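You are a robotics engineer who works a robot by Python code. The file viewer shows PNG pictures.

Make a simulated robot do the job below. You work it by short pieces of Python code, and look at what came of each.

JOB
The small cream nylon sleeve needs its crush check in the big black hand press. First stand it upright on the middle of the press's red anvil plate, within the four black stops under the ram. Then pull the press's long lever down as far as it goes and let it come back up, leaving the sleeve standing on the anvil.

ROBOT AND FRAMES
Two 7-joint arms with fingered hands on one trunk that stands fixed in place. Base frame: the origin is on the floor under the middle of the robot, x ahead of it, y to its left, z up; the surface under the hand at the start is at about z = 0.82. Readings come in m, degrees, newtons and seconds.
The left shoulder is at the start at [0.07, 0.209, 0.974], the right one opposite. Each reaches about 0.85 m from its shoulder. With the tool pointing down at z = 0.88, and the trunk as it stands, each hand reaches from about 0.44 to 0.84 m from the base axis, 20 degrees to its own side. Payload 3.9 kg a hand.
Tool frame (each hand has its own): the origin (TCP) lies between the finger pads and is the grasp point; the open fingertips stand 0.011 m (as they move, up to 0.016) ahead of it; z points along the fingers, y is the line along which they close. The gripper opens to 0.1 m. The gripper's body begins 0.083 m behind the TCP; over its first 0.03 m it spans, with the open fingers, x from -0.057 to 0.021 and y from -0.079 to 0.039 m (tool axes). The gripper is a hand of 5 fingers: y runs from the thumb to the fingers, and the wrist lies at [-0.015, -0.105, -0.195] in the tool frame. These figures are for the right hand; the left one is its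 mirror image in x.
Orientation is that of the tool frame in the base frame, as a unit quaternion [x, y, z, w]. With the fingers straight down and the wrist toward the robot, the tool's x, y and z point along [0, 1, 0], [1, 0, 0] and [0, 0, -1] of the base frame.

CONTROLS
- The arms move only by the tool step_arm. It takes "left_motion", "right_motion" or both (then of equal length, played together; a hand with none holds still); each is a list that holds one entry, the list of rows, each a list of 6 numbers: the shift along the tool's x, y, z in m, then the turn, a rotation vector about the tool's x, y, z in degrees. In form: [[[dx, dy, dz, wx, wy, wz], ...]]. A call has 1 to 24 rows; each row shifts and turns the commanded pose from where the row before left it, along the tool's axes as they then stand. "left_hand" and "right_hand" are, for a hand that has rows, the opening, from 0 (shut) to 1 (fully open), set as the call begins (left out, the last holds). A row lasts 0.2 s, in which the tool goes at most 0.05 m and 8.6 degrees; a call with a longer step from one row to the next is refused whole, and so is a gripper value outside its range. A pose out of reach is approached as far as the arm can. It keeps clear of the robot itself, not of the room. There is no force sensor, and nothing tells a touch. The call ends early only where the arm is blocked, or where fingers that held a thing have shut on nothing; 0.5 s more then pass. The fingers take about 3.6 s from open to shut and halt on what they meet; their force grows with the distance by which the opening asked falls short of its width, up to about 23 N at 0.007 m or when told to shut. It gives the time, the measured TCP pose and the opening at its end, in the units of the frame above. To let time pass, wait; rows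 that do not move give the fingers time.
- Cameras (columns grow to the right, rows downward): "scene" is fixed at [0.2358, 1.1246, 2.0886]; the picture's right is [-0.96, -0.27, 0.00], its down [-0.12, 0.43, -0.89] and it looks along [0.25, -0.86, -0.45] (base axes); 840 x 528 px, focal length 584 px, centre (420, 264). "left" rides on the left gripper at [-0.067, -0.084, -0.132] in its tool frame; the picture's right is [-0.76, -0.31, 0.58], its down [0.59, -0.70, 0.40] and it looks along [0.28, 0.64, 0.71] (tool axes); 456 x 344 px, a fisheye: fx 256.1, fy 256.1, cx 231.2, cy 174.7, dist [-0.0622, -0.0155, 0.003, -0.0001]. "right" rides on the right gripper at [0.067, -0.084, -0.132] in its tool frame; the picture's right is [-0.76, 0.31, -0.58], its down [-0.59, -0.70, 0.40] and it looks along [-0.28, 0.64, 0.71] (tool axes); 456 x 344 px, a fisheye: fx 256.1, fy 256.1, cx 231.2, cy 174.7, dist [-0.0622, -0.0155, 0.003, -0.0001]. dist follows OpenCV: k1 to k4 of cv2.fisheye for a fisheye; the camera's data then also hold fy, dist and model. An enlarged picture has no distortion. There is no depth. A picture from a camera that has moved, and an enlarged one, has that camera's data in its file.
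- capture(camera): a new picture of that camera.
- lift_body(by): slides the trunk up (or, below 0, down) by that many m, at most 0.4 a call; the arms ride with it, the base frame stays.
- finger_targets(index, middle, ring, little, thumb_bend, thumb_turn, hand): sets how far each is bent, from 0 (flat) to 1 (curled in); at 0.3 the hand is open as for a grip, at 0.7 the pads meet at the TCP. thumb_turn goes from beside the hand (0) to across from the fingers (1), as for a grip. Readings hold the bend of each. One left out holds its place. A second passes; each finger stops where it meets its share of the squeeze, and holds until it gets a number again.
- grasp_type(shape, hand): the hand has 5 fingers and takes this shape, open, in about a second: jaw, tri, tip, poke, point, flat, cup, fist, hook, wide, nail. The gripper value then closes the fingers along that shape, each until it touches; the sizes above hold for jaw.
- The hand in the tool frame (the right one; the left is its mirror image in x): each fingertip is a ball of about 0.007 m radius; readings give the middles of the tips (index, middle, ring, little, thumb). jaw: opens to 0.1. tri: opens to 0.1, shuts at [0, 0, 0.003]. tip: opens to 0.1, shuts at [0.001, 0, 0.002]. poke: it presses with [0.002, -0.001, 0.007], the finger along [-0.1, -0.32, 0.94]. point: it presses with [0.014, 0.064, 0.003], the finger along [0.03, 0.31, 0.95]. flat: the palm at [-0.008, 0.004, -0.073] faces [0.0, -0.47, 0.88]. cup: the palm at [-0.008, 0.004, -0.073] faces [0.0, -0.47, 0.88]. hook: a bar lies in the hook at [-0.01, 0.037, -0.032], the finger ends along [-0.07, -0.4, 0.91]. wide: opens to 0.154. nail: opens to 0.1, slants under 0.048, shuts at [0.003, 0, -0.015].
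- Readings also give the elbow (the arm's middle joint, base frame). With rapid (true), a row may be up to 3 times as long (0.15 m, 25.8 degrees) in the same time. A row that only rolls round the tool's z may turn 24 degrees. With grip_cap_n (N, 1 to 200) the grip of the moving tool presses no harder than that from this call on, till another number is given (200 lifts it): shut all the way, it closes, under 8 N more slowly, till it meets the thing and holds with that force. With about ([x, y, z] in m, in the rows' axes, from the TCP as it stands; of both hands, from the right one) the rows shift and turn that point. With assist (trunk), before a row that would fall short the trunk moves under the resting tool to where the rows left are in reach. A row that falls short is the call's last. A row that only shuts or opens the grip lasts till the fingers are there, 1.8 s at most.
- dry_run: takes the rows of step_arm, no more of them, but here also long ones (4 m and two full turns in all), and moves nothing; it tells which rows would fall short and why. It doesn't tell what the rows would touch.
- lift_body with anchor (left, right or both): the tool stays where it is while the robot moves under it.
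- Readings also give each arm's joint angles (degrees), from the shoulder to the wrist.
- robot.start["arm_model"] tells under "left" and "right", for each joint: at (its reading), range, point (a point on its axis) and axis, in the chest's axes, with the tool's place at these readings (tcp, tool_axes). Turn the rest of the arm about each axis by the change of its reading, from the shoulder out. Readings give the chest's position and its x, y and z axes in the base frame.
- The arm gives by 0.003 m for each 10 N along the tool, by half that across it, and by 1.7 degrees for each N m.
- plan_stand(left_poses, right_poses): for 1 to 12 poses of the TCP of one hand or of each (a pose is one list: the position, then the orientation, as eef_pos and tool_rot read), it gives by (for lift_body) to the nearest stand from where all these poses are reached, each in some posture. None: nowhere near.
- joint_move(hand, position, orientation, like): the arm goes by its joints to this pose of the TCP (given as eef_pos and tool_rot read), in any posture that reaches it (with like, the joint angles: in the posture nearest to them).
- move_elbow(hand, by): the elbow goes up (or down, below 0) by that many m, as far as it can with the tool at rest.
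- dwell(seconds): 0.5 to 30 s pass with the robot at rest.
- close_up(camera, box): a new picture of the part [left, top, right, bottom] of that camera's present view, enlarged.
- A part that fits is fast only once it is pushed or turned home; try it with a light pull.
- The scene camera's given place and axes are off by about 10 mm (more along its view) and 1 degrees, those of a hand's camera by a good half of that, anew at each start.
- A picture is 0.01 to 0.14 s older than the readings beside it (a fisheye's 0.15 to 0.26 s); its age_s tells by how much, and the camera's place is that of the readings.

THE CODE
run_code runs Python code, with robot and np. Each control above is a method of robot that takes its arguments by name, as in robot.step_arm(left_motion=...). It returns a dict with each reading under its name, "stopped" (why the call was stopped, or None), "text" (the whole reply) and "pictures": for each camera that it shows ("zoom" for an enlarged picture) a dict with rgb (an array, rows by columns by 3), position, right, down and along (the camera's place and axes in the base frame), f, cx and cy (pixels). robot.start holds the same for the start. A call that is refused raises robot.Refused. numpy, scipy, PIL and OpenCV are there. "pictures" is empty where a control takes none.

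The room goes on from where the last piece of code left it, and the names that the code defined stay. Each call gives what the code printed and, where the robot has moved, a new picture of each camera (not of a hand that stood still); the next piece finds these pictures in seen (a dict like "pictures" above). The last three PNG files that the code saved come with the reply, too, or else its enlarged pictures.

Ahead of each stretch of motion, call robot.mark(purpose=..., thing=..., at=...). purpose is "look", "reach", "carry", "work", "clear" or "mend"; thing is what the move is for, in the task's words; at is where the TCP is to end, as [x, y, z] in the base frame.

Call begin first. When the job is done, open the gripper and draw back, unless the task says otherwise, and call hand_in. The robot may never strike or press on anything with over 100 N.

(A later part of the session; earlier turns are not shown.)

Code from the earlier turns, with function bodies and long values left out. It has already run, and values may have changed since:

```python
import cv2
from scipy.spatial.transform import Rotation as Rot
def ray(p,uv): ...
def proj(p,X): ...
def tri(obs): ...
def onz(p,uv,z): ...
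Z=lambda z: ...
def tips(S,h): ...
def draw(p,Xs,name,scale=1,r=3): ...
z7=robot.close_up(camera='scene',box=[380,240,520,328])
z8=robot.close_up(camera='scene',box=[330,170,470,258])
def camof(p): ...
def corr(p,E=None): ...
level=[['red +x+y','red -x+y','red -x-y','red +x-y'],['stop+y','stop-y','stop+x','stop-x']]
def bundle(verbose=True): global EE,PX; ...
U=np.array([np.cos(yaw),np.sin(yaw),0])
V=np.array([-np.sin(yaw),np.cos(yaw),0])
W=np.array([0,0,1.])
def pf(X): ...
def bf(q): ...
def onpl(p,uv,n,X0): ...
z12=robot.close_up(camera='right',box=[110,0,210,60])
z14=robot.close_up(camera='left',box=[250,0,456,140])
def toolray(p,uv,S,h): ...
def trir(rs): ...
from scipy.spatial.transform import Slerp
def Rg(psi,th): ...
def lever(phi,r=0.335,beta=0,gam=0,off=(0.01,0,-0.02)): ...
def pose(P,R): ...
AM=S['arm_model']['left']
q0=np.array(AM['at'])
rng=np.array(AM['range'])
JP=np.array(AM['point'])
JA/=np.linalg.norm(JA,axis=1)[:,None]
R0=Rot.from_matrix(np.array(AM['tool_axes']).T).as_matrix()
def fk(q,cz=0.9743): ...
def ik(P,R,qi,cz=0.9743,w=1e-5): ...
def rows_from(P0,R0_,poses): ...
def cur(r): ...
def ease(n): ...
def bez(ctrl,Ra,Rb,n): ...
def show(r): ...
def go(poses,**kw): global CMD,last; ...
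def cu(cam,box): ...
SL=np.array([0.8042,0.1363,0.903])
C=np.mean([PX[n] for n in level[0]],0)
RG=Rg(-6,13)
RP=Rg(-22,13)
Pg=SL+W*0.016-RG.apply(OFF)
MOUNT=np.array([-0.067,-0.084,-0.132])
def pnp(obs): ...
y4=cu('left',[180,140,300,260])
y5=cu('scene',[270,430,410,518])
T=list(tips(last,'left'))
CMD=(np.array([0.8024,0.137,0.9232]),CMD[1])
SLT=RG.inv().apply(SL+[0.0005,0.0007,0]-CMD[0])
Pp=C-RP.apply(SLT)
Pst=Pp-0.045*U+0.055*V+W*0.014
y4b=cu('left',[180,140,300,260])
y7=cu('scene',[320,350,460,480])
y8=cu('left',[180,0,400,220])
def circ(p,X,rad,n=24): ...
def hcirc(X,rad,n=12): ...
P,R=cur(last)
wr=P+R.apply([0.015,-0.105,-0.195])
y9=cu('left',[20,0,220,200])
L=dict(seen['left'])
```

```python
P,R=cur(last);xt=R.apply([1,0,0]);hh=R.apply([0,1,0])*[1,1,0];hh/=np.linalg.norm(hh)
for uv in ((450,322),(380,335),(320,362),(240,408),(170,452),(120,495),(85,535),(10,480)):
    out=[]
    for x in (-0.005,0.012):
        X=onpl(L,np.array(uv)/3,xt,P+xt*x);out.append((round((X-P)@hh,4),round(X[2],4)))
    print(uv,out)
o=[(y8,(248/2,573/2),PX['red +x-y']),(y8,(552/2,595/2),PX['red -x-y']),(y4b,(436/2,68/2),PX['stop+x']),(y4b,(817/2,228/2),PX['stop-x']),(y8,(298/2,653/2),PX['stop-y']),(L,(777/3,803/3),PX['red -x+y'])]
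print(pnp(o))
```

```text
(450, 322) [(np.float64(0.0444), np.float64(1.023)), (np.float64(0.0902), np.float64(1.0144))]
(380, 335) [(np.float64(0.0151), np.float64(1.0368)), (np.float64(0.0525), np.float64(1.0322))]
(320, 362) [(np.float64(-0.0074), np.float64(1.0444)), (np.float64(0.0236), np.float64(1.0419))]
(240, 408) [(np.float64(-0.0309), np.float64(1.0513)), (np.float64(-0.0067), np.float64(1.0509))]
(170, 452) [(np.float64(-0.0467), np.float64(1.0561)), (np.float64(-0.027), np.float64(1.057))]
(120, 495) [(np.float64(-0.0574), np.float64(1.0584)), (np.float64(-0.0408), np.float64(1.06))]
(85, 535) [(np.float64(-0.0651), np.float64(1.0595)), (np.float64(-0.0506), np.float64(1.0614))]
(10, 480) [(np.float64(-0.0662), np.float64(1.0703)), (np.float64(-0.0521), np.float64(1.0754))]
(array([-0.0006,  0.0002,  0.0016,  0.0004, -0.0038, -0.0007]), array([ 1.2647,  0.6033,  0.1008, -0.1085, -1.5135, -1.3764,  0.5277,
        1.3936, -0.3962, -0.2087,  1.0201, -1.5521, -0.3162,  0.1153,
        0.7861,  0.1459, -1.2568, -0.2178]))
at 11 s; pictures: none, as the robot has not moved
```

```python
CMD=(np.array([0.7117,-0.0049,0.9461]),RP)
SLT=np.array([0.0004,-0.003,0.0202])
Pp=C-RP.apply(SLT);print(Pp)
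d0=(CMD[0]-Pp)*[1,1,0];D=np.linalg.norm(d0)
ps=[]
for t in ease(10):
    dist=D*(1-t)
    z=np.interp(dist,[0,0.008,0.024,D],[0.9385,0.941,0.945,0.9461])
    X=Pp+d0*(1-t);X[2]=z;ps.append((X,RP))
robot.mark(purpose='carry',thing='cream nylon sleeve',at=[float(v) for v in Pp])
r=go(ps)
y4c=cu('left',[180,130,330,280]);y7=cu('scene',[290,385,430,473])
P,R=cur(last);print('tcp from cam',y4c['position']-R.apply(MOUNT))
draw(corr(y4c),hcirc(C,0.012)+[C+W*0.0244]+[PX[k] for k in level[1]],'a.png',2);draw(corr(y7),[C],'c.png',1)
```

```text
[ 0.7604 -0.0564  0.9368]
stopped None
t 13.6
left_eef_pos [0.7604, -0.0546, 0.939]
left_tool_rot [0.823, 0.556, 0.064, 0.093]
left_finger_gap 0.0176
left_bend [0.64, 0.65, 1.0, 1.0, 0.62, 1.0]
left_fingertips [[-0.0078, 0.0146, 0.004], [0.0094, 0.0134, 0.0038], [0.0237, -0.0201, -0.0548], [0.0316, -0.0172, -0.062], [0.0011, -0.0178, 0.0021]]
left_joint angles [122.6, -8.8, 29.8, 39.3, -14.5, -41.6, 17.0]
left_elbow [0.3214, 0.1505, 1.1078]
chest position [0.0005, -0.0003, 0.9737]
err [0.     0.0018 0.0005] [ 0.0311  0.1295 -0.0694]
tcp from cam [ 0.7609 -0.0554  0.9412]
at 14 s; pictures: scene, left, a.png, c.png
```

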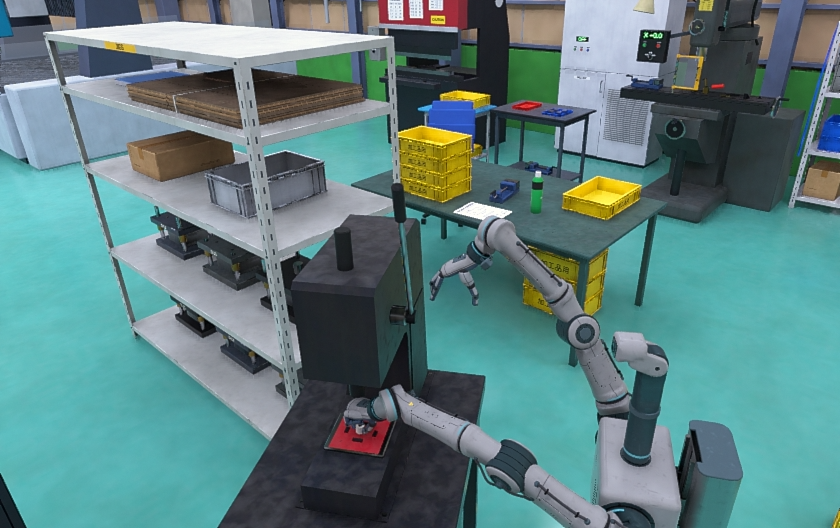

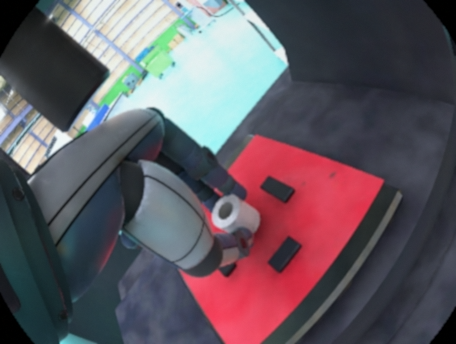

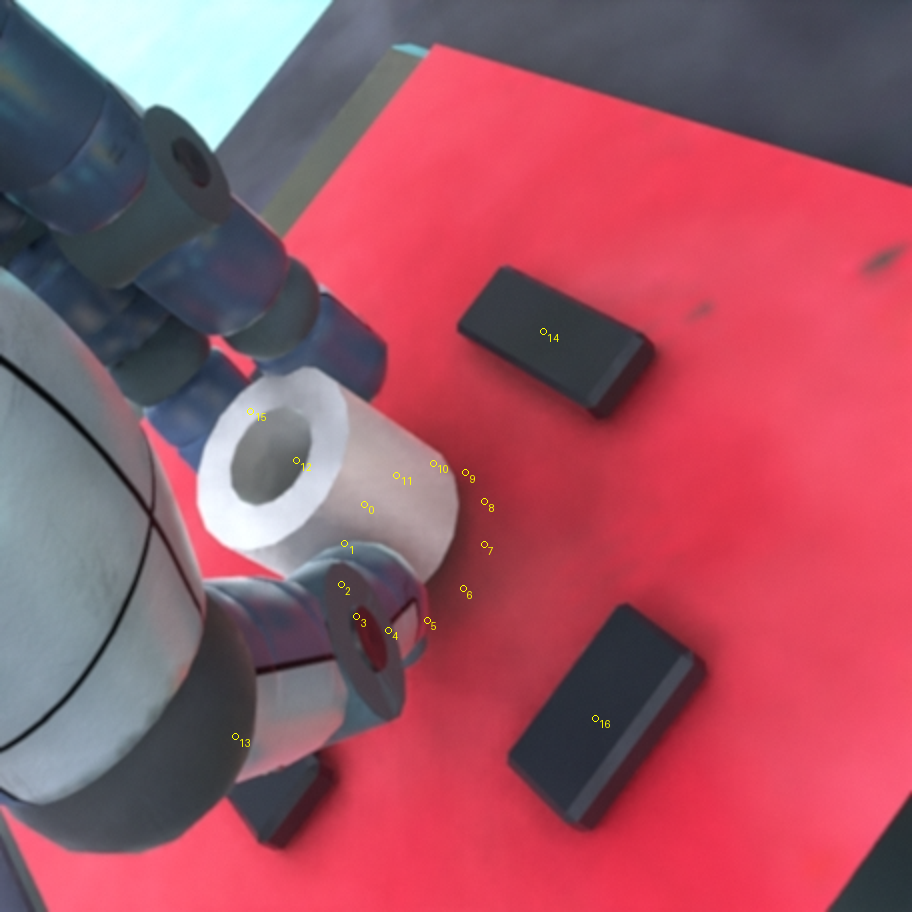

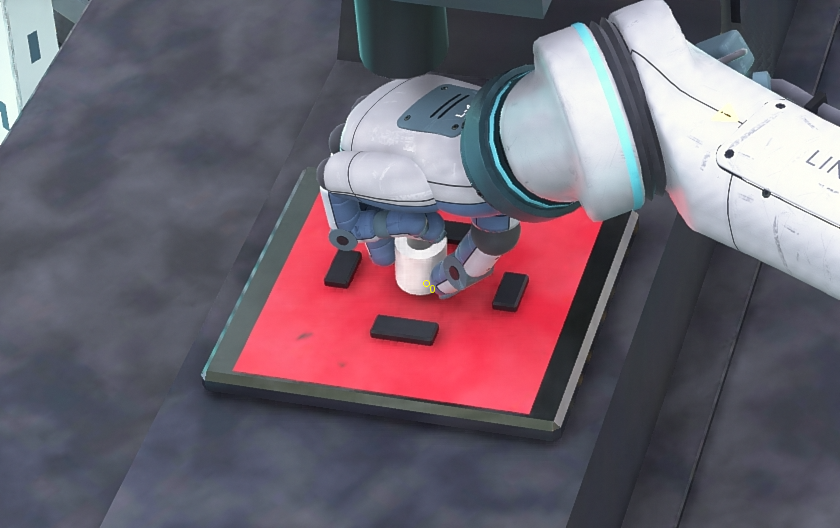

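```python
Xb,e=tri([(corr(y4c),(385/2,527/2)),(corr(y7),(423,277))]);print(Xb-C,e)
Xt,e=tri([(corr(y4c),(271/2,455/2)),(corr(y7),(420,242))]);print(Xt-C,e)
```

```text
[0.0015 0.0004 0.004 ] [0.0001 0.0001]
[0.0009 0.0015 0.0268] [0.0004 0.0004]
at 14 s; pictures: none, as the robot has not moved
```

```python
CMD=(np.array([0.7609,-0.0553,0.9403]),RP)
Pp=CMD[0]+[-0.001,-0.0008,-0.0038]
robot.mark(purpose='carry',thing='cream nylon sleeve',at=[float(v) for v in Pp])
r=go(bez([CMD[0],Pp],RP,RP,3))
y4c=cu('left',[180,130,330,280]);y7=cu('scene',[290,385,430,473])
P,R=cur(last);print('tcp from cam',y4c['position']-R.apply(MOUNT))
draw(corr(y4c),hcirc(C,0.012)+[C+W*0.0244]+[PX[k] for k in level[1]],'a.png',2);draw(corr(y7),[C],'c.png',1)
```

```text
stopped None
t 14.9
left_eef_pos [0.7606, -0.0566, 0.9358]
left_tool_rot [0.823, 0.556, 0.064, 0.093]
left_finger_gap 0.0194
left_bend [0.65, 0.64, 1.0, 1.0, 0.62, 1.0]
left_fingertips [[-0.0084, 0.0147, 0.003], [0.0094, 0.0134, 0.0038], [0.0237, -0.0201, -0.0548], [0.0316, -0.0172, -0.062], [0.0014, -0.0168, 0.0018]]
left_joint angles [122.8, -8.9, 29.4, 40.4, -14.8, -40.4, 17.1]
left_elbow [0.32, 0.151, 1.1036]
chest position [-0.0, -0.0001, 0.9737]
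err [ 0.0007 -0.0005 -0.0007] [ 0.0311  0.1295 -0.0694]
tcp from cam [ 0.7594 -0.0557  0.9378]
at 15 s; pictures: scene, left, a.png, c.png
```

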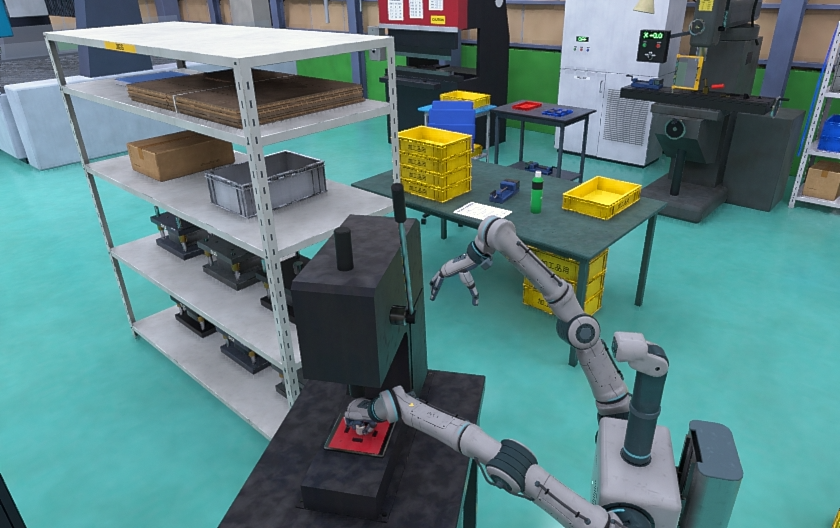

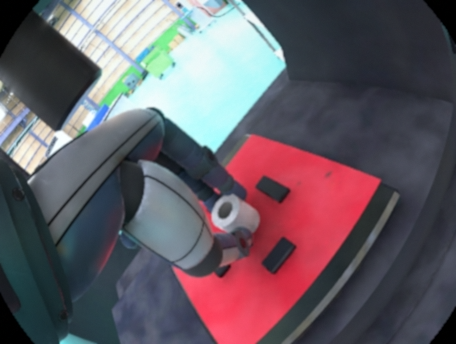

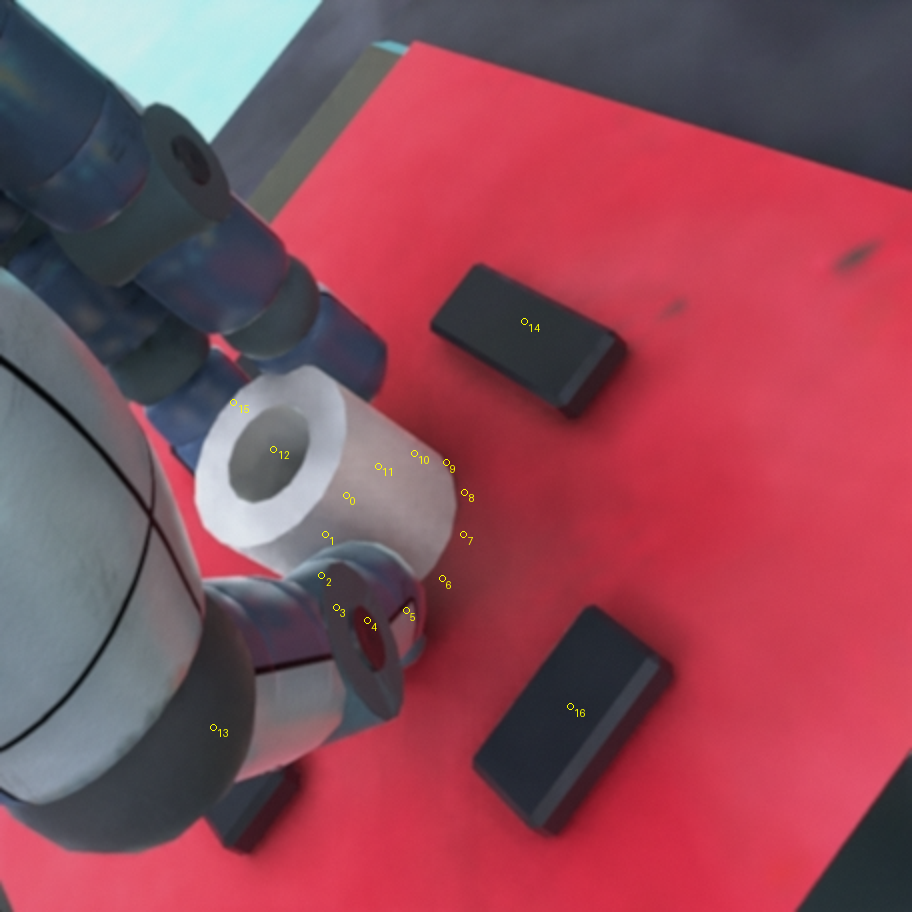

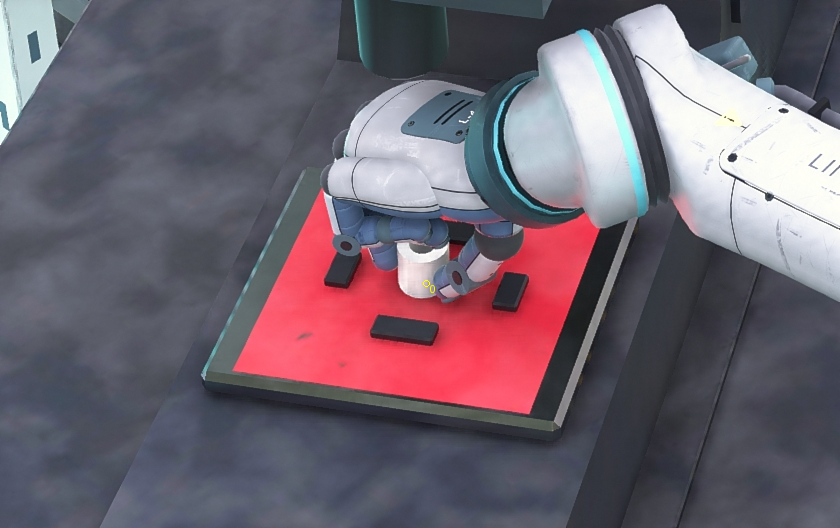

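```python
P0=CMD[0].copy()
robot.mark(purpose='clear',thing='cream nylon sleeve',at=[float(v) for v in P0+W*0.005])
r=go([(P0+W*h,RP) for h in (0,0,0,0,0.001,0.003,0.005)],left_hand=0.45)
y4c=cu('left',[180,130,330,280]);y7=cu('scene',[290,385,430,473])
P,R=cur(last);print('tcp from cam',y4c['position']-R.apply(MOUNT));print([pf(t) for t in tips(last,'left')])
draw(corr(y4c),hcirc(C,0.012)+[C+W*0.0244]+[PX[k] for k in level[1]],'a.png',2);draw(corr(y7),[C],'c.png',1)
```

```text
stopped None
t 21.3
left_eef_pos [0.7604, -0.0556, 0.9379]
left_tool_rot [0.824, 0.556, 0.063, 0.092]
left_finger_gap 0.0454
left_bend [0.52, 0.52, 0.93, 0.96, 0.52, 1.0]
left_fingertips [[-0.0089, 0.0291, 0.0036], [0.009, 0.0305, 0.0041], [0.0243, -0.0173, -0.0408], [0.0333, -0.0162, -0.0492], [0.0001, -0.0297, 0.0027]]
left_joint angles [122.7, -8.9, 29.7, 39.5, -14.4, -41.5, 17.1]
left_elbow [0.3217, 0.1509, 1.1045]
chest position [0.0001, -0.0002, 0.9736]
err [ 0.0005  0.0005 -0.0036] [ 0.1998  0.0914 -0.0092]
tcp from cam [ 0.76   -0.055   0.9398]
[array([ 0.0211, -0.0193,  0.9408]), array([ 0.03  , -0.0037,  0.9407]), array([-0.0148,  0.0341,  0.9739]), array([-0.0117,  0.0425,  0.9823]), array([-0.0272,  0.0132,  0.9287])]
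at 21 s; pictures: scene, left, a.png, c.png
```

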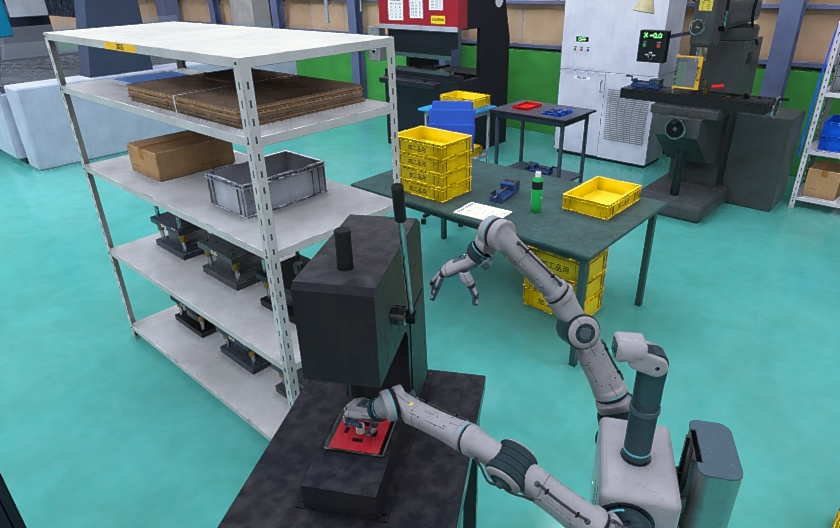

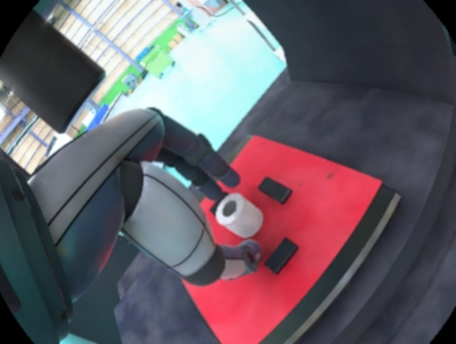

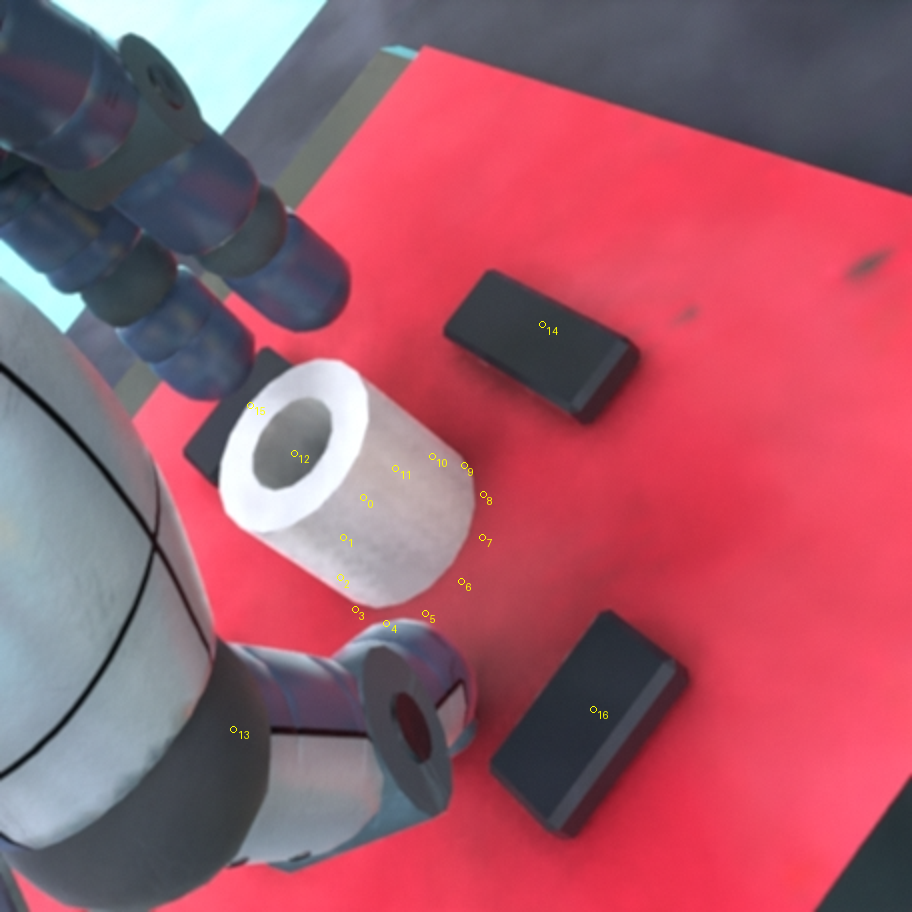

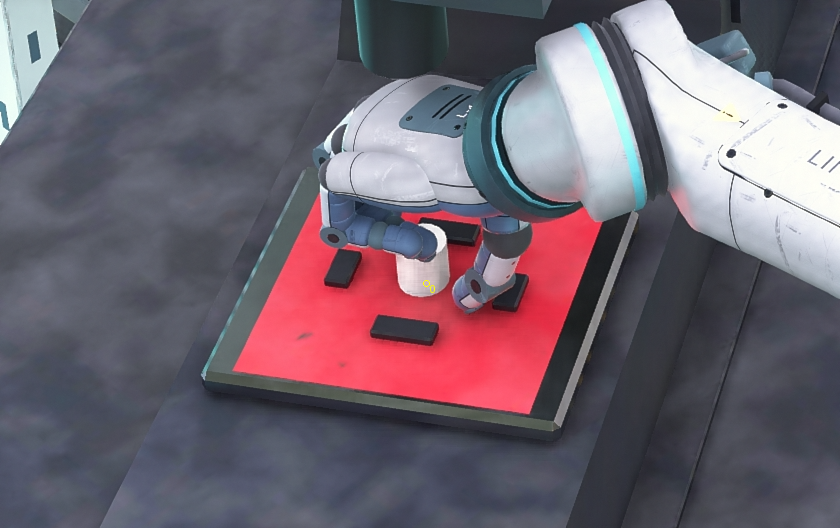

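```python
import time
print(pf(PX['hub']),pf(PX['rodbase']))
HUB=bf([pf(PX['rodbase'])[0],pf(PX['hub'])[1],1.2999])
def jac(q,cz):
    Rm=np.eye(3);t=np.array([0.0006,0,cz]);P=[];A=[]
    for i in range(7):
        P.append(Rm@JP[i]+t);A.append(Rm@JA[i])
        Ri=cv2.Rodrigues(JA[i]*np.radians(q[i]-q0[i]))[0]
        t=t+Rm@(JP[i]-Ri@JP[i]);Rm=Rm@Ri
    p=Rm@np.array(AM['tcp'])+t;A=np.array(A);P=np.array(P)
    return p,Rm@R0,np.vstack([np.cross(A,p-P).T,0.2*A.T]),P
mid=rng.mean(1);half=(rng[:,1]-rng[:,0])/2
def ikf(P,R,q,cz,it=25):
    q=q.copy();Rt=R.as_matrix()
    for k in range(it):
        p,r,J,_=jac(q,cz);e=np.r_[P-p,0.2*cv2.Rodrigues(Rt@r.T)[0].ravel()]
        Ji=J.T@np.linalg.inv(J@J.T+1e-5*np.eye(6))
        g=(np.exp(-(q-rng[:,0])/15)-np.exp(-(rng[:,1]-q)/15))*0.15*(k<it-4)
        dq=np.degrees(Ji@e+(np.eye(7)-Ji@J)@g);dq*=min(1,20/(abs(dq).max()+1e-9))
        q=np.clip(q+dq,rng[:,0],rng[:,1])
    return q,np.linalg.norm(e)
t0=time.time();res=[]
cz=1.174
seeds=[np.array(x,float) for x in ([150,10,30,50,-90,-60,40],[150,10,30,50,90,-60,-90],[150,10,30,50,0,60,0],[150,10,0,50,-90,60,60],[150,10,0,50,90,60,-60],[140,10,80,50,-30,-60,-60])]
for flip in (0,1):
  for beta in (-15,0,15,30,45):
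    for gam in (-30,0,30):
        def LP(f):
            P,R=lever(f,off=(0,0,0))
            R=R*Rot.from_euler('z',180*flip,degrees=True)*Rot.from_euler('x',beta,degrees=True)*Rot.from_euler('y',gam,degrees=True)
            return P-R.apply([0.01,0,-0.025]),R
        best=None
        for sd in seeds:
            q,e=ikf(*LP(12),sd,cz,40)
            if e>0.002: continue
            Q=[q];fm=12
            for f in range(20,181,10):
                q,e=ikf(*LP(f),q,cz,10)
                if e>0.002: break
                Q.append(q);fm=f
            Q=np.array(Q);mg=(half-abs(Q[:15]-mid)).min();st=abs(np.diff(Q,axis=0)).max() if len(Q)>1 else 0
            sc=(fm,round(mg),round(st))
            if best is None or sc[:2]>best[0][:2]: best=(sc,np.round(Q[0]),np.round(Q[min(8,len(Q)-1)]),np.round(Q[-1]))
        if best and best[0][0]>=120: print(flip,beta,gam,*best)
print(time.time()-t0)
```

```text
[-0.1661 -0.0274  1.2999] [-0.1536 -0.021   1.3152]
0 -15 0 (170, 18, 22) [137.  19.  92.  52. -44. -34. -80.] [106.  67.  69. 115. -83.  88. -78.] [  52.  -21.  109.   37. -110.  146.  -57.]
0 -15 30 (170, 15, 19) [141.  23.  72.  69. -65.  15. -90.] [ 102.   52.   74.  109.  -89.  126. -123.] [  55.  -23.  122.   42. -104.  154.  -85.]
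0 0 0 (180, 0, 18) [ 168.   -2.   24.   55.   36.  -22. -105.] [ 99.  73.  84. 123. -59.  71. -86.] [ 55. -20. 100.  46. -86. 133. -41.]
0 0 30 (180, 7, 26) [ 162.   10.   42.   72.  -20.   24. -112.] [ 122.   51.   58.  117.  -64.  123. -122.] [ 57. -19. 113.  53. -75. 138. -69.]
0 15 30 (180, 1, 12) [ 169.   -2.   32.   70.   22.   26. -141.] [ 133.   52.   54.  120.  -38.  113. -123.] [ 74.  -5.  87.  72. -35. 129. -52.]
0 30 30 (160, 3, 15) [ 147.    6.   72.   62. -127.  -57.    5.] [ 117.   57.   80.  120. -137. -107.  106.] [  51.   20.  110.  101. -157. -119.  171.]
0 45 30 (180, 7, 13) [ 146.   -5.   70.   47. -116.  -71.   -0.] [ 122.   55.   82.  116. -118. -107.   95.] [  52.   12.  109.   94. -162.  -92.  172.]
1 15 -30 (180, 5, 17) [141. -18.  70.  27.  16.  90. -21.] [119.  51.  89. 109.   8. 117.  46.] [ 55.  18. 108.  97. -15.  67. 152.]
1 30 -30 (180, 22, 13) [144.  -1.  75.  53.  13.  83.  -8.] [116.  54.  86. 116.  -5. 111.  60.] [ 56.  10. 106.  92. -30.  85. 156.]
1 30 0 (180, 15, 18) [148.  -6.  75.  35.  51.  79. -50.] [113.  72.  89. 124.  15.  71.  51.] [ 56.   9.  93.  86. -60.  87. 160.]
1 45 -30 (180, 23, 11) [142.  10.  79.  65.  13.  68.   4.] [113.  56.  82. 119. -22. 109.  72.] [ 59.   2. 104.  82. -40. 103. 158.]
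1 45 0 (180, 16, 17) [148.   8.  79.  51.  56.  64. -45.] [107.  74.  86. 126. -11.  65.  69.] [ 59.  -2.  91.  73. -64. 106. 153.]
2.4702279567718506
at 21 s; pictures: none, as the robot has not moved
```

```python
from scipy.interpolate import CubicSpline,PchipInterpolator
CMD=(np.array([0.7602,-0.0553,0.9392]),RP)
HOFF=np.array([0.014,0.003,-0.03])
def LP(f,beta,gam,r=0.335,dz=0):
    P,R=lever(f,r=r,beta=beta,gam=gam,off=HOFF);return P+W*dz,R
Pout=CMD[0]-0.11*U+0.23*V+0.11*W
for lift in (0.2,):
  for beta,gam in ((-15,0),(-15,15),(-10,10),(0,0),(0,15),(-25,10),(15,20),(35,20)):
    Pl,Rl=LP(12,beta,gam,dz=-lift)
    ps=[(CMD[0]+0.08*V+0.01*W,RP),(Pout,RP),(Pl-Rl.apply([0,0,0.08]),Rl),(Pl,Rl)]+[LP(f,beta,gam,dz=-lift) for f in range(20,181,10)]
    try:
        d=robot.dry_run(left_motion=[rows_from(*CMD,ps)]);print(lift,beta,gam,d['text'].split('left fingertips')[0])
    except robot.Refused as e: print(e)
```

```text
0.2 -15 0 left hand would fall short: row 20, 21 (row 20: the arm would meet the robot's body; short by 0.009 m and 2.0 degrees; no clear posture reaches the last pose from here; it does with the tool turned by [0.0, 0.0, -30.0] degrees about the base axes; with assist the robot looks for a place from which the rows are in reach)

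0.2 -15 15 left hand would fall short: row 8, 9, 10, 11, 12, 13, 14, 15, 16, 17, 18, 19, 20, 21 (row 8: joint 3, 5 at its end (1 is at the shoulder); short by 0.029 m and 6.0 degrees; no clear posture reaches the last pose from here; it does with the tool turned by [-7.0, -2.0, -29.0] degrees about the base axes; with assist the robot looks for a place from which the rows are in reach)

0.2 -10 10 left hand would fall short: row 21 (row 21: the arm would meet the robot's body; short by 0.038 m and 7.0 degrees; the last pose is in reach with the trunk moved by -0.2 m; with assist the robot looks for a place from which the rows are in reach)

0.2 0 0 left hand would fall short: row 21 (row 21: the arm would meet the robot's body; short by 0.006 m and 1.0 degrees; the last pose is in reach with the trunk moved by -0.1 m; with assist the robot looks for a place from which the rows are in reach)

0.2 0 15 left hand would fall short: row 9, 10, 11, 12, 13, 14, 15, 16, 17, 18, 19, 20, 21 (row 9: joint 3, 5 at its end (1 is at the shoulder); short by 0.056 m and 10.0 degrees; another posture of the arm reaches the last pose; with assist the robot looks for a place from which the rows are in reach)

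0.2 -25 10 left hand would fall short: row 8, 9, 10, 19, 20, 21 (row 8: joint 3 at its end (1 is at the shoulder); short by 0.017 m and 3.0 degrees; no clear posture reaches the last pose from here; with assist the robot looks for a place from which the rows are in reach)

0.2 15 20 left hand would fall short: row 18, 19, 20, 21 (row 18: joint 5, 7 at its end (1 is at the shoulder); short by 0.06 m and 10.0 degrees; another posture of the arm reaches the last pose; with assist the robot looks for a place from which the rows are in reach)

0.2 35 20 left hand would fall short: row 20, 21 (row 20: joint 5, 7 at its end (1 is at the shoulder); short by 0.059 m and 10.0 degrees; another posture of the arm reaches the last pose; with assist the robot looks for a place from which the rows are in reach)
at 21 s; pictures: scene
```

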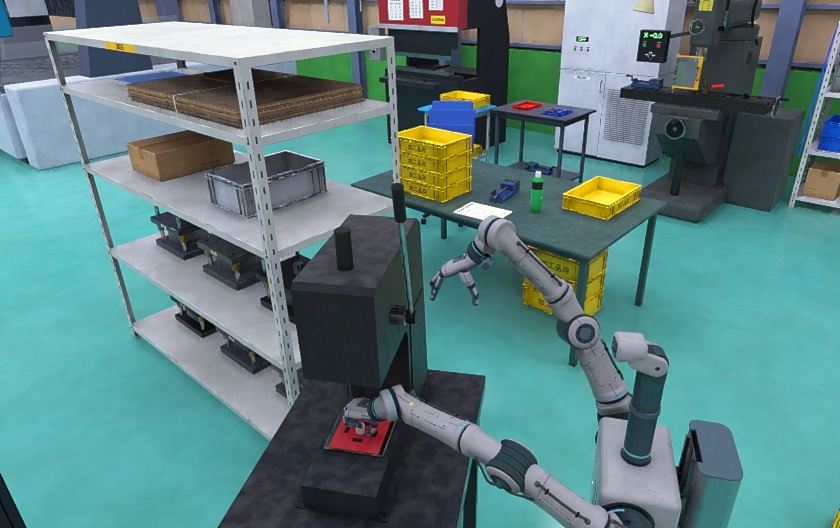

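```python
lift=0.2
for beta,gam in ((-8,0),(0,0),(0,-8),(25,10),(25,20),(35,0),(35,10),(35,20),(45,10),(45,20)):
    Pl,Rl=LP(12,beta,gam,dz=-lift)
    ps=[(CMD[0]+0.08*V+0.01*W,RP),(Pout,RP),(Pl-Rl.apply([0,0,0.08]),Rl),(Pl,Rl)]+[LP(f,beta,gam,dz=-lift) for f in list(range(25,161,15))+list(range(145,9,-15))]
    try:
        d=robot.dry_run(left_motion=[rows_from(*CMD,ps)]);print(lift,beta,gam,d['text'].split('left fingertips')[0][:200])
    except robot.Refused as e: print(e)
```

```text
0.2 -8 0 every row is in reach

0.2 0 0 left hand would fall short: row 8, 9, 10, 11, 12, 13, 14, 15, 16, 17, 18, 19, 20 (row 8: joint 3, 5 at its end (1 is at the shoulder); short by 0.034 m and 6.0 degrees; another posture of the arm reac
0.2 0 -8 every row is in reach

0.2 25 10 left hand would fall short: row 13, 14, 15, 16 (row 13: joint 5, 7 at its end (1 is at the shoulder); short by 0.054 m and 10.0 degrees; another posture of the arm reaches the last pose; with assist t
0.2 25 20 left hand would fall short: row 14, 15 (row 14: joint 5, 7 at its end (1 is at the shoulder); short by 0.055 m and 9.0 degrees; another posture of the arm reaches the last pose; with assist the robot 
0.2 35 0 left hand would fall short: row 12, 13, 14, 15, 16 (row 12: joint 5, 7 at its end (1 is at the shoulder); short by 0.021 m and 4.0 degrees; another posture of the arm reaches the last pose; with assis
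0.2 35 10 left hand would fall short: row 14, 15 (row 14: joint 5, 7 at its end (1 is at the shoulder); short by 0.086 m and 15.0 degrees; another posture of the arm reaches the last pose; with assist the robot
0.2 35 20 every row is in reach

0.2 45 10 left hand would fall short: row 3, 4, 14, 24 (row 3: the arm would meet the robot's body; short by 0.043 m and 9.0 degrees; the last pose is in reach with the trunk moved by 0.1 m; with assist the rob
0.2 45 20 every row is in reach
at 21 s; pictures: scene
```

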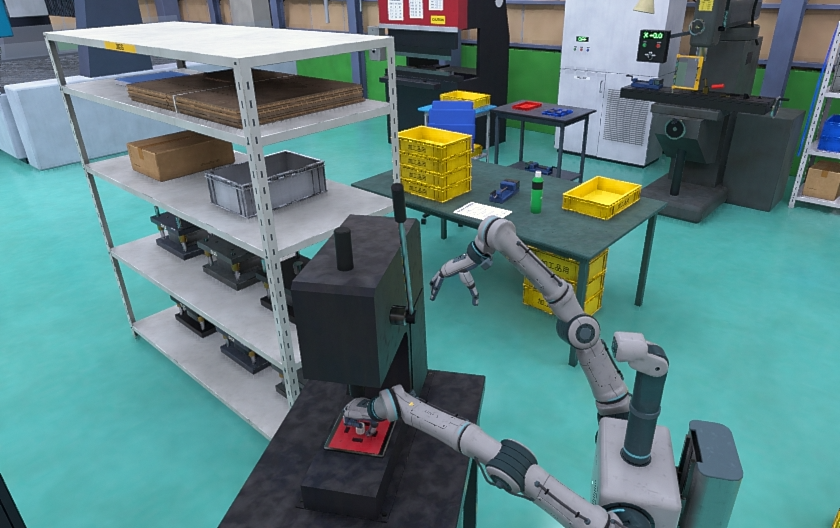

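```python
wp=np.array([(0,0,0),(0.006,0.018,0.005),(0.007,0.045,0.010),(-0.012,0.10,0.018),(-0.07,0.17,0.055),(-0.15,0.215,0.12)])
sl_=np.r_[0,np.cumsum(np.linalg.norm(np.diff(wp,axis=0),axis=1))];sp=PchipInterpolator(sl_,wp)
BETA,GAM=-10,-5
Pl,Rl=LP(12,BETA,GAM);SLp=Slerp([0,1],Rot.concatenate([RP,Rl]));print((RP.inv()*Rl).as_rotvec(degrees=True))
ss=[0.005,0.014,0.027,0.044,0.066,0.094,0.127,0.164,0.202,0.238,0.27,0.296,0.313];ss=np.array(ss)*sl_[-1]/ss[-1]
ps=[]
for x in ss:
    w_=sp(x);ps.append((CMD[0]+w_[0]*U+w_[1]*V+w_[2]*W,SLp(0.25*np.clip((x-0.1)/(sl_[-1]-0.1),0,1))))
for P,R in ps: print(pf(P),pf(P+R.apply([0.015,-0.105,-0.195])),pf(P+R.apply([0,-0.03,0.003]))[2],pf(P+R.apply(MOUNT)))
d=robot.dry_run(left_motion=[rows_from(*CMD,ps)]);print(d['text'])
if d['text'].startswith('every'):
    robot.mark(purpose='clear',thing='cream nylon sleeve',at=[float(v) for v in ps[-1][0]])
    r=go(ps)
    y10=cu('scene',[290,380,430,468]);draw(corr(y10),[C],'c.png',1)
```

```text
[-52.3523  58.3737  56.5971]
[0.0003 0.006  0.9406] [-0.1257  0.0815  1.107 ] 0.9309402728049199 [-0.1291 -0.0075  1.0503]
[0.0034 0.0143 0.943 ] [-0.1227  0.0898  1.1093] 0.9332838877175805 [-0.1261  0.0009  1.0527]
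[0.0047 0.0269 0.9458] [-0.1214  0.1024  1.1121] 0.936090380067391 [-0.1247  0.0134  1.0555]
[0.0052 0.0439 0.9488] [-0.1208  0.1194  1.1152] 0.9391102658615124 [-0.1242  0.0305  1.0585]
[0.0021 0.0656 0.9518] [-0.124   0.141   1.1182] 0.9421503614406835 [-0.1273  0.0521  1.0615]
[-0.0091  0.0922  0.9554] [-0.1352  0.1677  1.1217] 0.945688681979177 [-0.1386  0.0788  1.0651]
[-0.0244  0.1198  0.9629] [-0.1559  0.1945  1.1254] 0.9524292382852865 [-0.1589  0.107   1.0665]
[-0.0468  0.148   0.977 ] [-0.1852  0.2221  1.134 ] 0.9655248091411608 [-0.1874  0.1365  1.0723]
[-0.0719  0.1716  0.9943] [-0.2171  0.2454  1.1451] 0.9818661142351541 [-0.2183  0.1619  1.0807]
[-0.0962  0.1894  1.0125] [-0.2474  0.2633  1.1571] 0.9992218432358765 [-0.2474  0.1818  1.0902]
[-0.1191  0.203   1.031 ] [-0.2754  0.2774  1.17  ] 1.0172019040227929 [-0.2742  0.1976  1.1009]
[-0.1386  0.2119  1.0477] [-0.2988  0.2868  1.1818] 1.0333907689224189 [-0.2965  0.2086  1.111 ]
[-0.1518  0.2165  1.0592] [-0.3144  0.2919  1.1901] 1.0446685412440664 [-0.3114  0.2146  1.1183]
every row is in reach
left fingertips at the last pose, as now bent (base frame): [[0.618, 0.127, 1.065], [0.628, 0.141, 1.071], [0.578, 0.179, 1.095], [0.579, 0.186, 1.106], [0.58, 0.169, 1.045]]
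stopped None
t 24.4
left_eef_pos [0.6005, 0.1485, 1.059]
left_tool_rot [0.855, 0.447, 0.239, 0.108]
left_finger_gap 0.0473
left_bend [0.52, 0.52, 0.93, 0.96, 0.51, 1.0]
left_fingertips [[-0.0089, 0.0291, 0.0036], [0.009, 0.0305, 0.0041], [0.0243, -0.0173, -0.0408], [0.0333, -0.0162, -0.0492], [0.0, -0.0319, 0.0036]]
left_joint angles [169.5, 39.1, 28.0, 106.4, -57.1, -27.5, 14.1]
left_elbow [0.1365, 0.3806, 1.1966]
chest position [0.0003, -0.0002, 0.9736]
err [ 0.0015 -0.0029 -0.0002] [-0.0037 -0.1942 -0.0354]
at 24 s; pictures: scene, left, c.png
```

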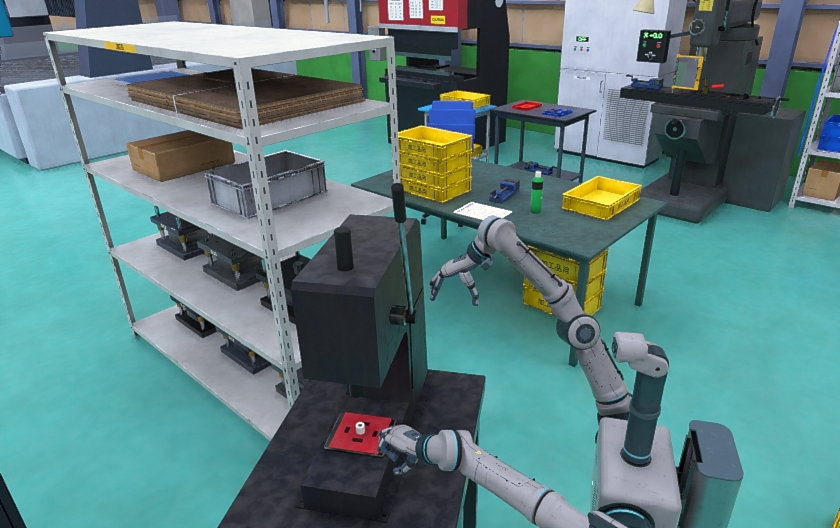

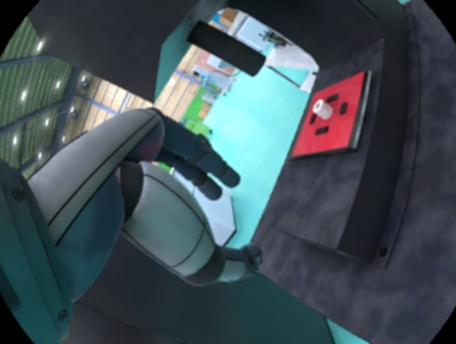

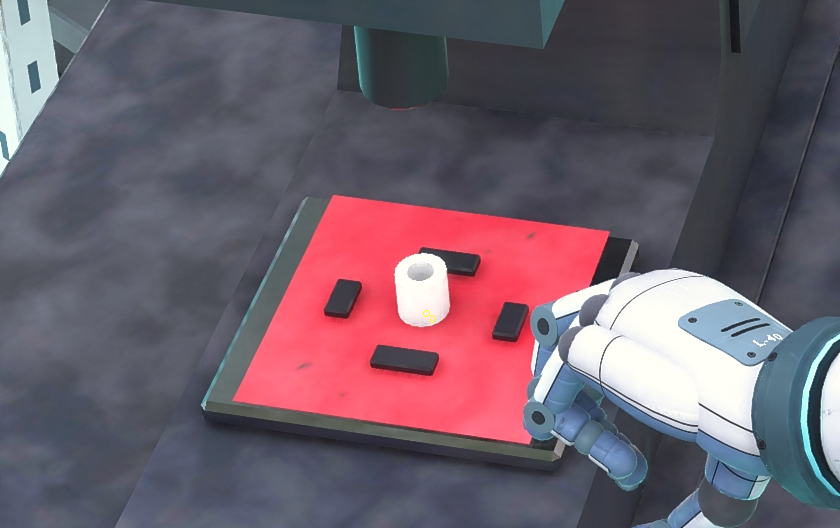

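```python
print('sleeve top',pf(onz(corr(y10),(420.5,270),C[2]+0.0244)))
for nm,p,uv in (('grip top',Z(z8),(403,98)),('grip bot',Z(z8),(424,298))): print(nm,pf(onpl(p,uv,U,HUB)))
robot.mark(purpose='reach',thing="press's long lever",at=[float(v) for v in Pl])
r=robot.lift_body(by=0.2);show(r)
r=robot.grasp_type(shape='jaw',hand='left');show(r);last=r
CMD=cur(r)
Ppre=Pl-Rl.apply([0,0,0.085])
ps=bez([CMD[0],[0.54,0.15,1.48],Ppre],CMD[1],Rl,14)
d=robot.dry_run(left_motion=[rows_from(*CMD,ps+[(Pl,Rl)]+[LP(f,BETA,GAM) for f in (25,40,55,70,90,110,130,150,160)])]);print(d['text'])
```

```text
sleeve top [ 0.0018 -0.002   0.9409]
grip top [-0.1536  0.0512  1.6713]
grip bot [-0.1536  0.0353  1.5888]
stopped None
t 27.3
left_eef_pos [0.602, 0.1502, 1.259]
left_tool_rot [0.855, 0.447, 0.24, 0.105]
left_finger_gap 0.0473
left_bend [0.52, 0.52, 0.93, 0.96, 0.51, 1.0]
left_fingertips [[-0.0089, 0.0291, 0.0036], [0.009, 0.0305, 0.0041], [0.0243, -0.0173, -0.0408], [0.0333, -0.0162, -0.0492], [0.0, -0.0319, 0.0036]]
left_joint angles [169.4, 39.2, 28.2, 106.4, -57.4, -27.8, 14.3]
left_elbow [0.1389, 0.3809, 1.3963]
chest position [0.0009, 0.0005, 1.1739]
stopped None
t 28.2
left_eef_pos [0.6011, 0.1501, 1.2583]
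left_tool_rot [0.855, 0.447, 0.24, 0.106]
left_finger_gap 0.1
left_bend [0.31, 0.31, 0.34, 0.41, 0.3, 0.98]
left_fingertips [[-0.0075, 0.0554, 0.0003], [0.0113, 0.0555, 0.0045], [0.0281, 0.0519, 0.0021], [0.0443, 0.0451, -0.016], [0.0005, -0.0576, 0.003]]
left_joint angles [169.4, 39.3, 28.3, 106.4, -57.3, -27.9, 14.2]
left_elbow [0.14, 0.3807, 1.3969]
chest position [-0.0003, 0.0002, 1.1739]
every row is in reach
left fingertips at the last pose, as now bent (base frame): [[0.62, 0.067, 1.028], [0.625, 0.075, 1.012], [0.625, 0.077, 0.995], [0.611, 0.072, 0.975], [0.648, -0.033, 0.985]]
at 28 s; pictures: scene, right, left
```

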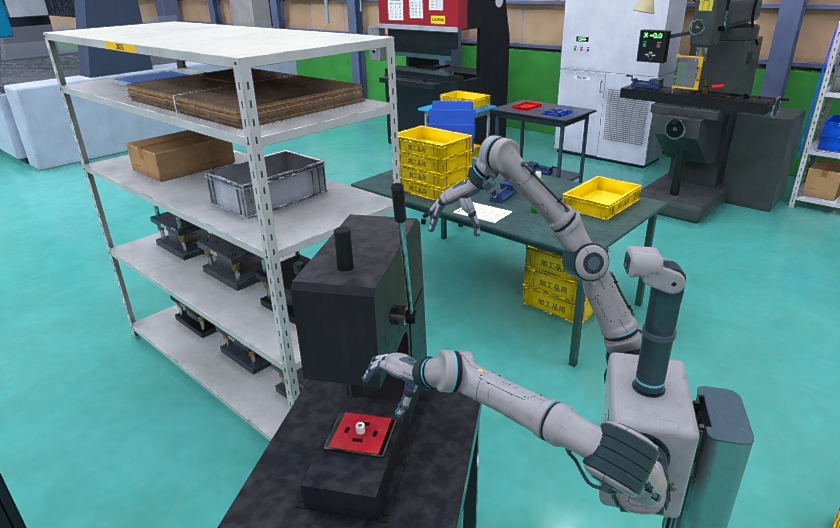

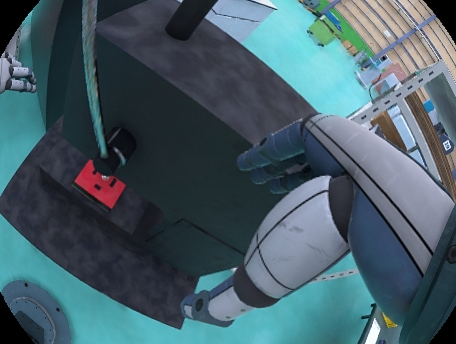

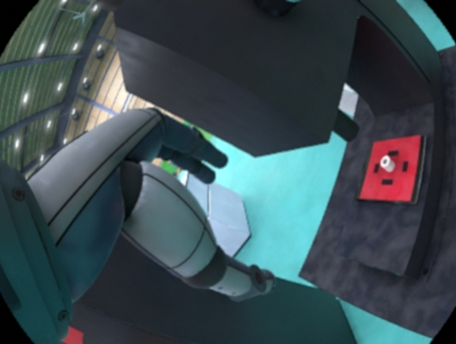

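```python
y11=cu('right',[40,0,180,180])
def lp(phi,r): f=np.radians(phi);return HUB+r*(V*np.sin(f)+W*np.cos(f))
draw(corr(y11),[lp(12,x) for x in np.arange(0,0.39,0.02)],'a.png',2)
hp=np.array(list(last['left_fingertips'])+[[0.0,0.04,-0.08],[0.05,0.04,-0.08],[0,0.055,-0.03],list(MOUNT)])
LL=np.array([lp(12,x) for x in np.arange(0,0.39,0.005)])
for P,R in ps:
    X=P+R.apply(hp);print(P,round(np.linalg.norm(X[:,None]-LL[None],axis=2).min(),3),round(max(pf(x)[0] for x in X),3))
```

```text
[0.597  0.1499 1.2735] 0.199 -0.104
[0.5911 0.1489 1.2958] 0.191 -0.112
[0.5842 0.1463 1.3236] 0.181 -0.121
[0.5769 0.1414 1.3553] 0.169 -0.132
[0.5698 0.1337 1.3893] 0.153 -0.144
[0.5634 0.1229 1.4241] 0.135 -0.156
[0.5581 0.1088 1.4586] 0.116 -0.168
[0.554  0.0917 1.4915] 0.096 -0.178
[0.5513 0.0724 1.522 ] 0.075 -0.188
[0.5499 0.0519 1.5493] 0.059 -0.196
[0.5495 0.0312 1.5727] 0.052 -0.201
[0.5499 0.0121 1.592 ] 0.054 -0.199
[ 0.5506 -0.0039  1.6065] 0.063 -0.197
[ 0.5513 -0.0151  1.616 ] 0.071 -0.195
at 28 s; pictures: a.png
```

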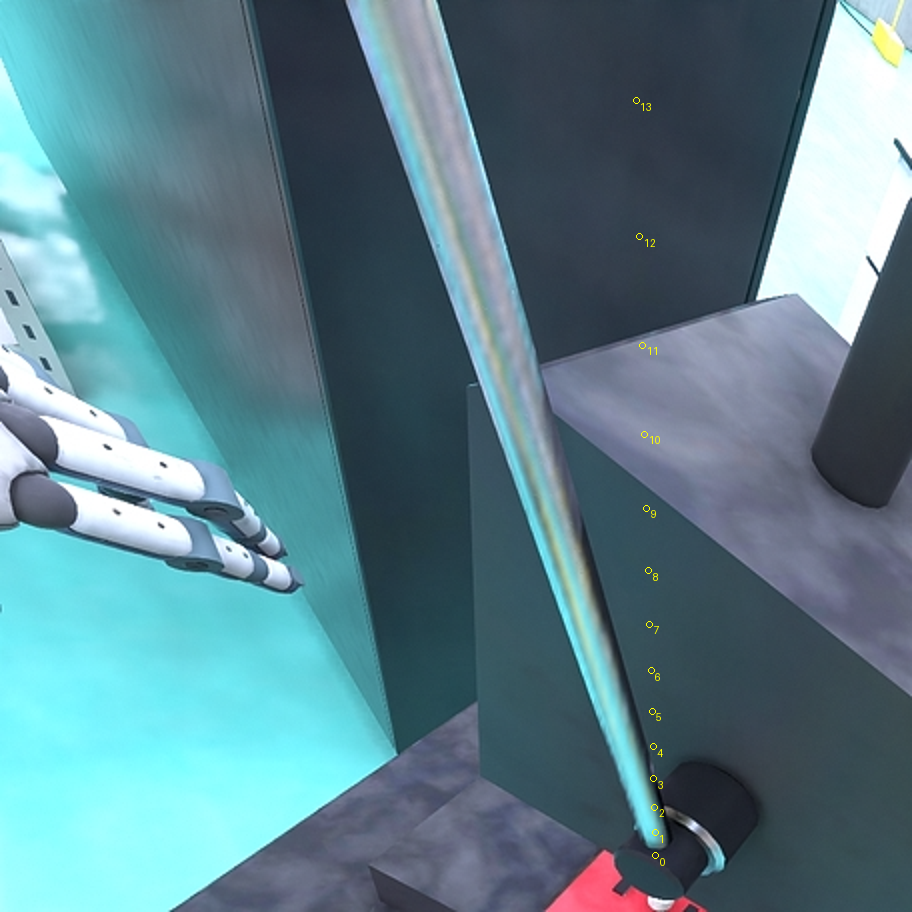

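```python
def plane(p,uv1,uv2,p2=None):
    o,d1=ray(corr(p),uv1);_,d2=ray(corr(p2 or p),uv2);n=np.cross(d1,d2);n/=np.linalg.norm(n);return n,n@o
pls=[plane(Z(z8),(403,98),(182,420),Z(z7)),plane(y11,(392/2,0),(650/2,835/2)),plane(Z(z12),(267,0),(271,300)),plane(Z(z14),(318,0),(311,93))]
N=np.array([p[0] for p in pls]);dl=np.linalg.svd(N)[2][-1];dl*=np.sign(dl[2]);print(N@dl,dl@U,dl@V,dl[2])
dl2=np.cross(N[0],N[1]);dl2/=np.linalg.norm(dl2);dl2*=np.sign(dl2[2]);print(dl2@U,dl2@V,dl2[2],np.degrees(np.arctan2(dl2@V,dl2[2])))
print([n@HUB-c_ for n,c_ in pls])
for nm,p,uv in (('grip top',Z(z8),(403,98)),('grip bot',Z(z8),(424,298)),('base',Z(z7),(182,420))):
    X=onpl(p,uv,N[1],N[1]*pls[1][1]);print(nm,X,pf(X),np.linalg.norm(X-HUB))
y12=cu('right',[30,0,200,60]);y13=cu('left',[180,0,340,50])
```

```text
[ 0.0134  0.0058 -0.0003 -0.0117] -0.03739929740153962 0.3603298526975886 0.9320749378718456
-0.04637183098514249 0.34417162042588784 0.9377609231485945 20.153856276320102
[np.float64(-0.0014402007960072627), np.float64(0.00034116396938987936), np.float64(5.4007523941246305e-05), np.float64(-0.00016719138462679972)]
grip top [0.584  0.0527 1.6957] [-0.1719  0.1187  1.6957] 0.42233871365216147
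grip bot [0.5899 0.0221 1.6113] [-0.1677  0.0878  1.6113] 0.33233575639974605
base [ 0.6096 -0.0821  1.3251] [-0.1536 -0.0173  1.3251] 0.027132591553921875
at 28 s; pictures: 098_zoom.png, 099_zoom.png
```

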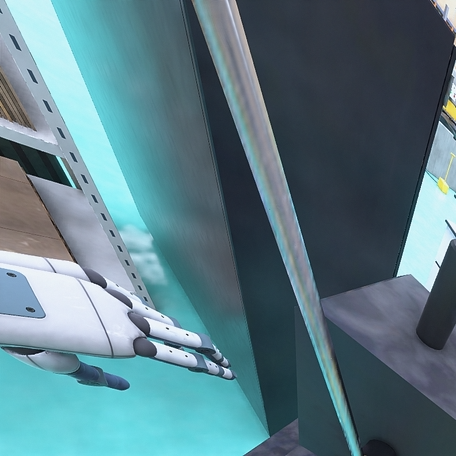

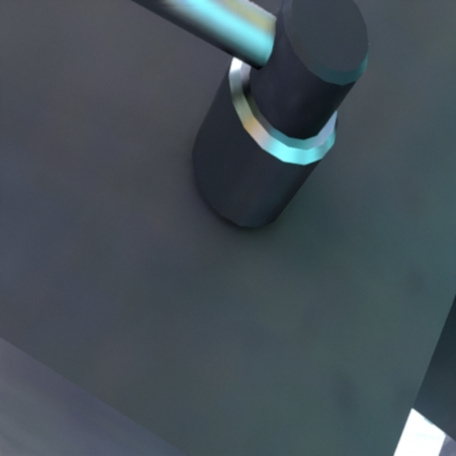

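```python
DU=-0.016;RR=0.375;PHI0=20.2
def LP(f,beta=None,gam=None,dr=0):
    P,R=lever(f,r=RR+dr,beta=BETA if beta is None else beta,gam=GAM if gam is None else gam,off=HOFF);return P+U*DU,R
Pl,Rl=LP(PHI0);Ppre=Pl-Rl.apply([0,0,0.08])
ps=bez([CMD[0],[0.53,0.16,1.50],Ppre],CMD[1],Rl,14)
LL=np.array([HUB+dl2*x for x in np.arange(0,0.425,0.005)])
print([round(np.linalg.norm((P+R.apply(hp))[:,None]-LL[None],axis=2).min(),3) for P,R in ps])
d=robot.dry_run(left_motion=[rows_from(*CMD,ps+[(Pl,Rl)]+[LP(f) for f in (30,42,55,70,90,110,130,150,160)])]);print(d['text'])
if d['text'].startswith('every'):
    robot.mark(purpose='reach',thing="press's long lever",at=[float(v) for v in Pl])
    r=go(ps)
    y14=cu('left',[130,50,370,290]);y15=cu('scene',[340,160,480,248])
    A_=[HUB+dl2*x for x in (0.25,0.3,0.332,0.422)]+list(tips(last,'left'))
    draw(corr(y14),A_,'a.png',2);draw(corr(y15),A_,'b.png')
```

```text
[np.float64(0.184), np.float64(0.177), np.float64(0.166), np.float64(0.151), np.float64(0.135), np.float64(0.118), np.float64(0.098), np.float64(0.079), np.float64(0.06), np.float64(0.047), np.float64(0.043), np.float64(0.048), np.float64(0.058), np.float64(0.065)]
every row is in reach
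left fingertips at the last pose, as now bent (base frame): [[0.604, 0.08, 0.99], [0.609, 0.088, 0.974], [0.609, 0.09, 0.957], [0.594, 0.085, 0.937], [0.632, -0.02, 0.947]]
stopped None
t 31.9
left_eef_pos [0.5366, 0.0426, 1.6396]
left_tool_rot [0.71, 0.074, 0.679, 0.171]
left_finger_gap 0.0985
left_bend [0.31, 0.3, 0.29, 0.3, 0.31, 0.98]
left_fingertips [[-0.0064, 0.0549, -0.0001], [0.0111, 0.0564, 0.0042], [0.0285, 0.0578, 0.0005], [0.0427, 0.0538, -0.021], [0.0003, -0.0584, 0.0033]]
left_joint angles [145.4, 36.8, 92.7, 75.0, -61.4, -38.7, -45.2]
left_elbow [0.2099, 0.3583, 1.3797]
chest position [-0.0019, 0.0004, 1.1743]
err [-0.0006  0.0012  0.0008] [-0.1831  0.1021 -0.1977]
at 32 s; pictures: scene, left, a.png, b.png
```

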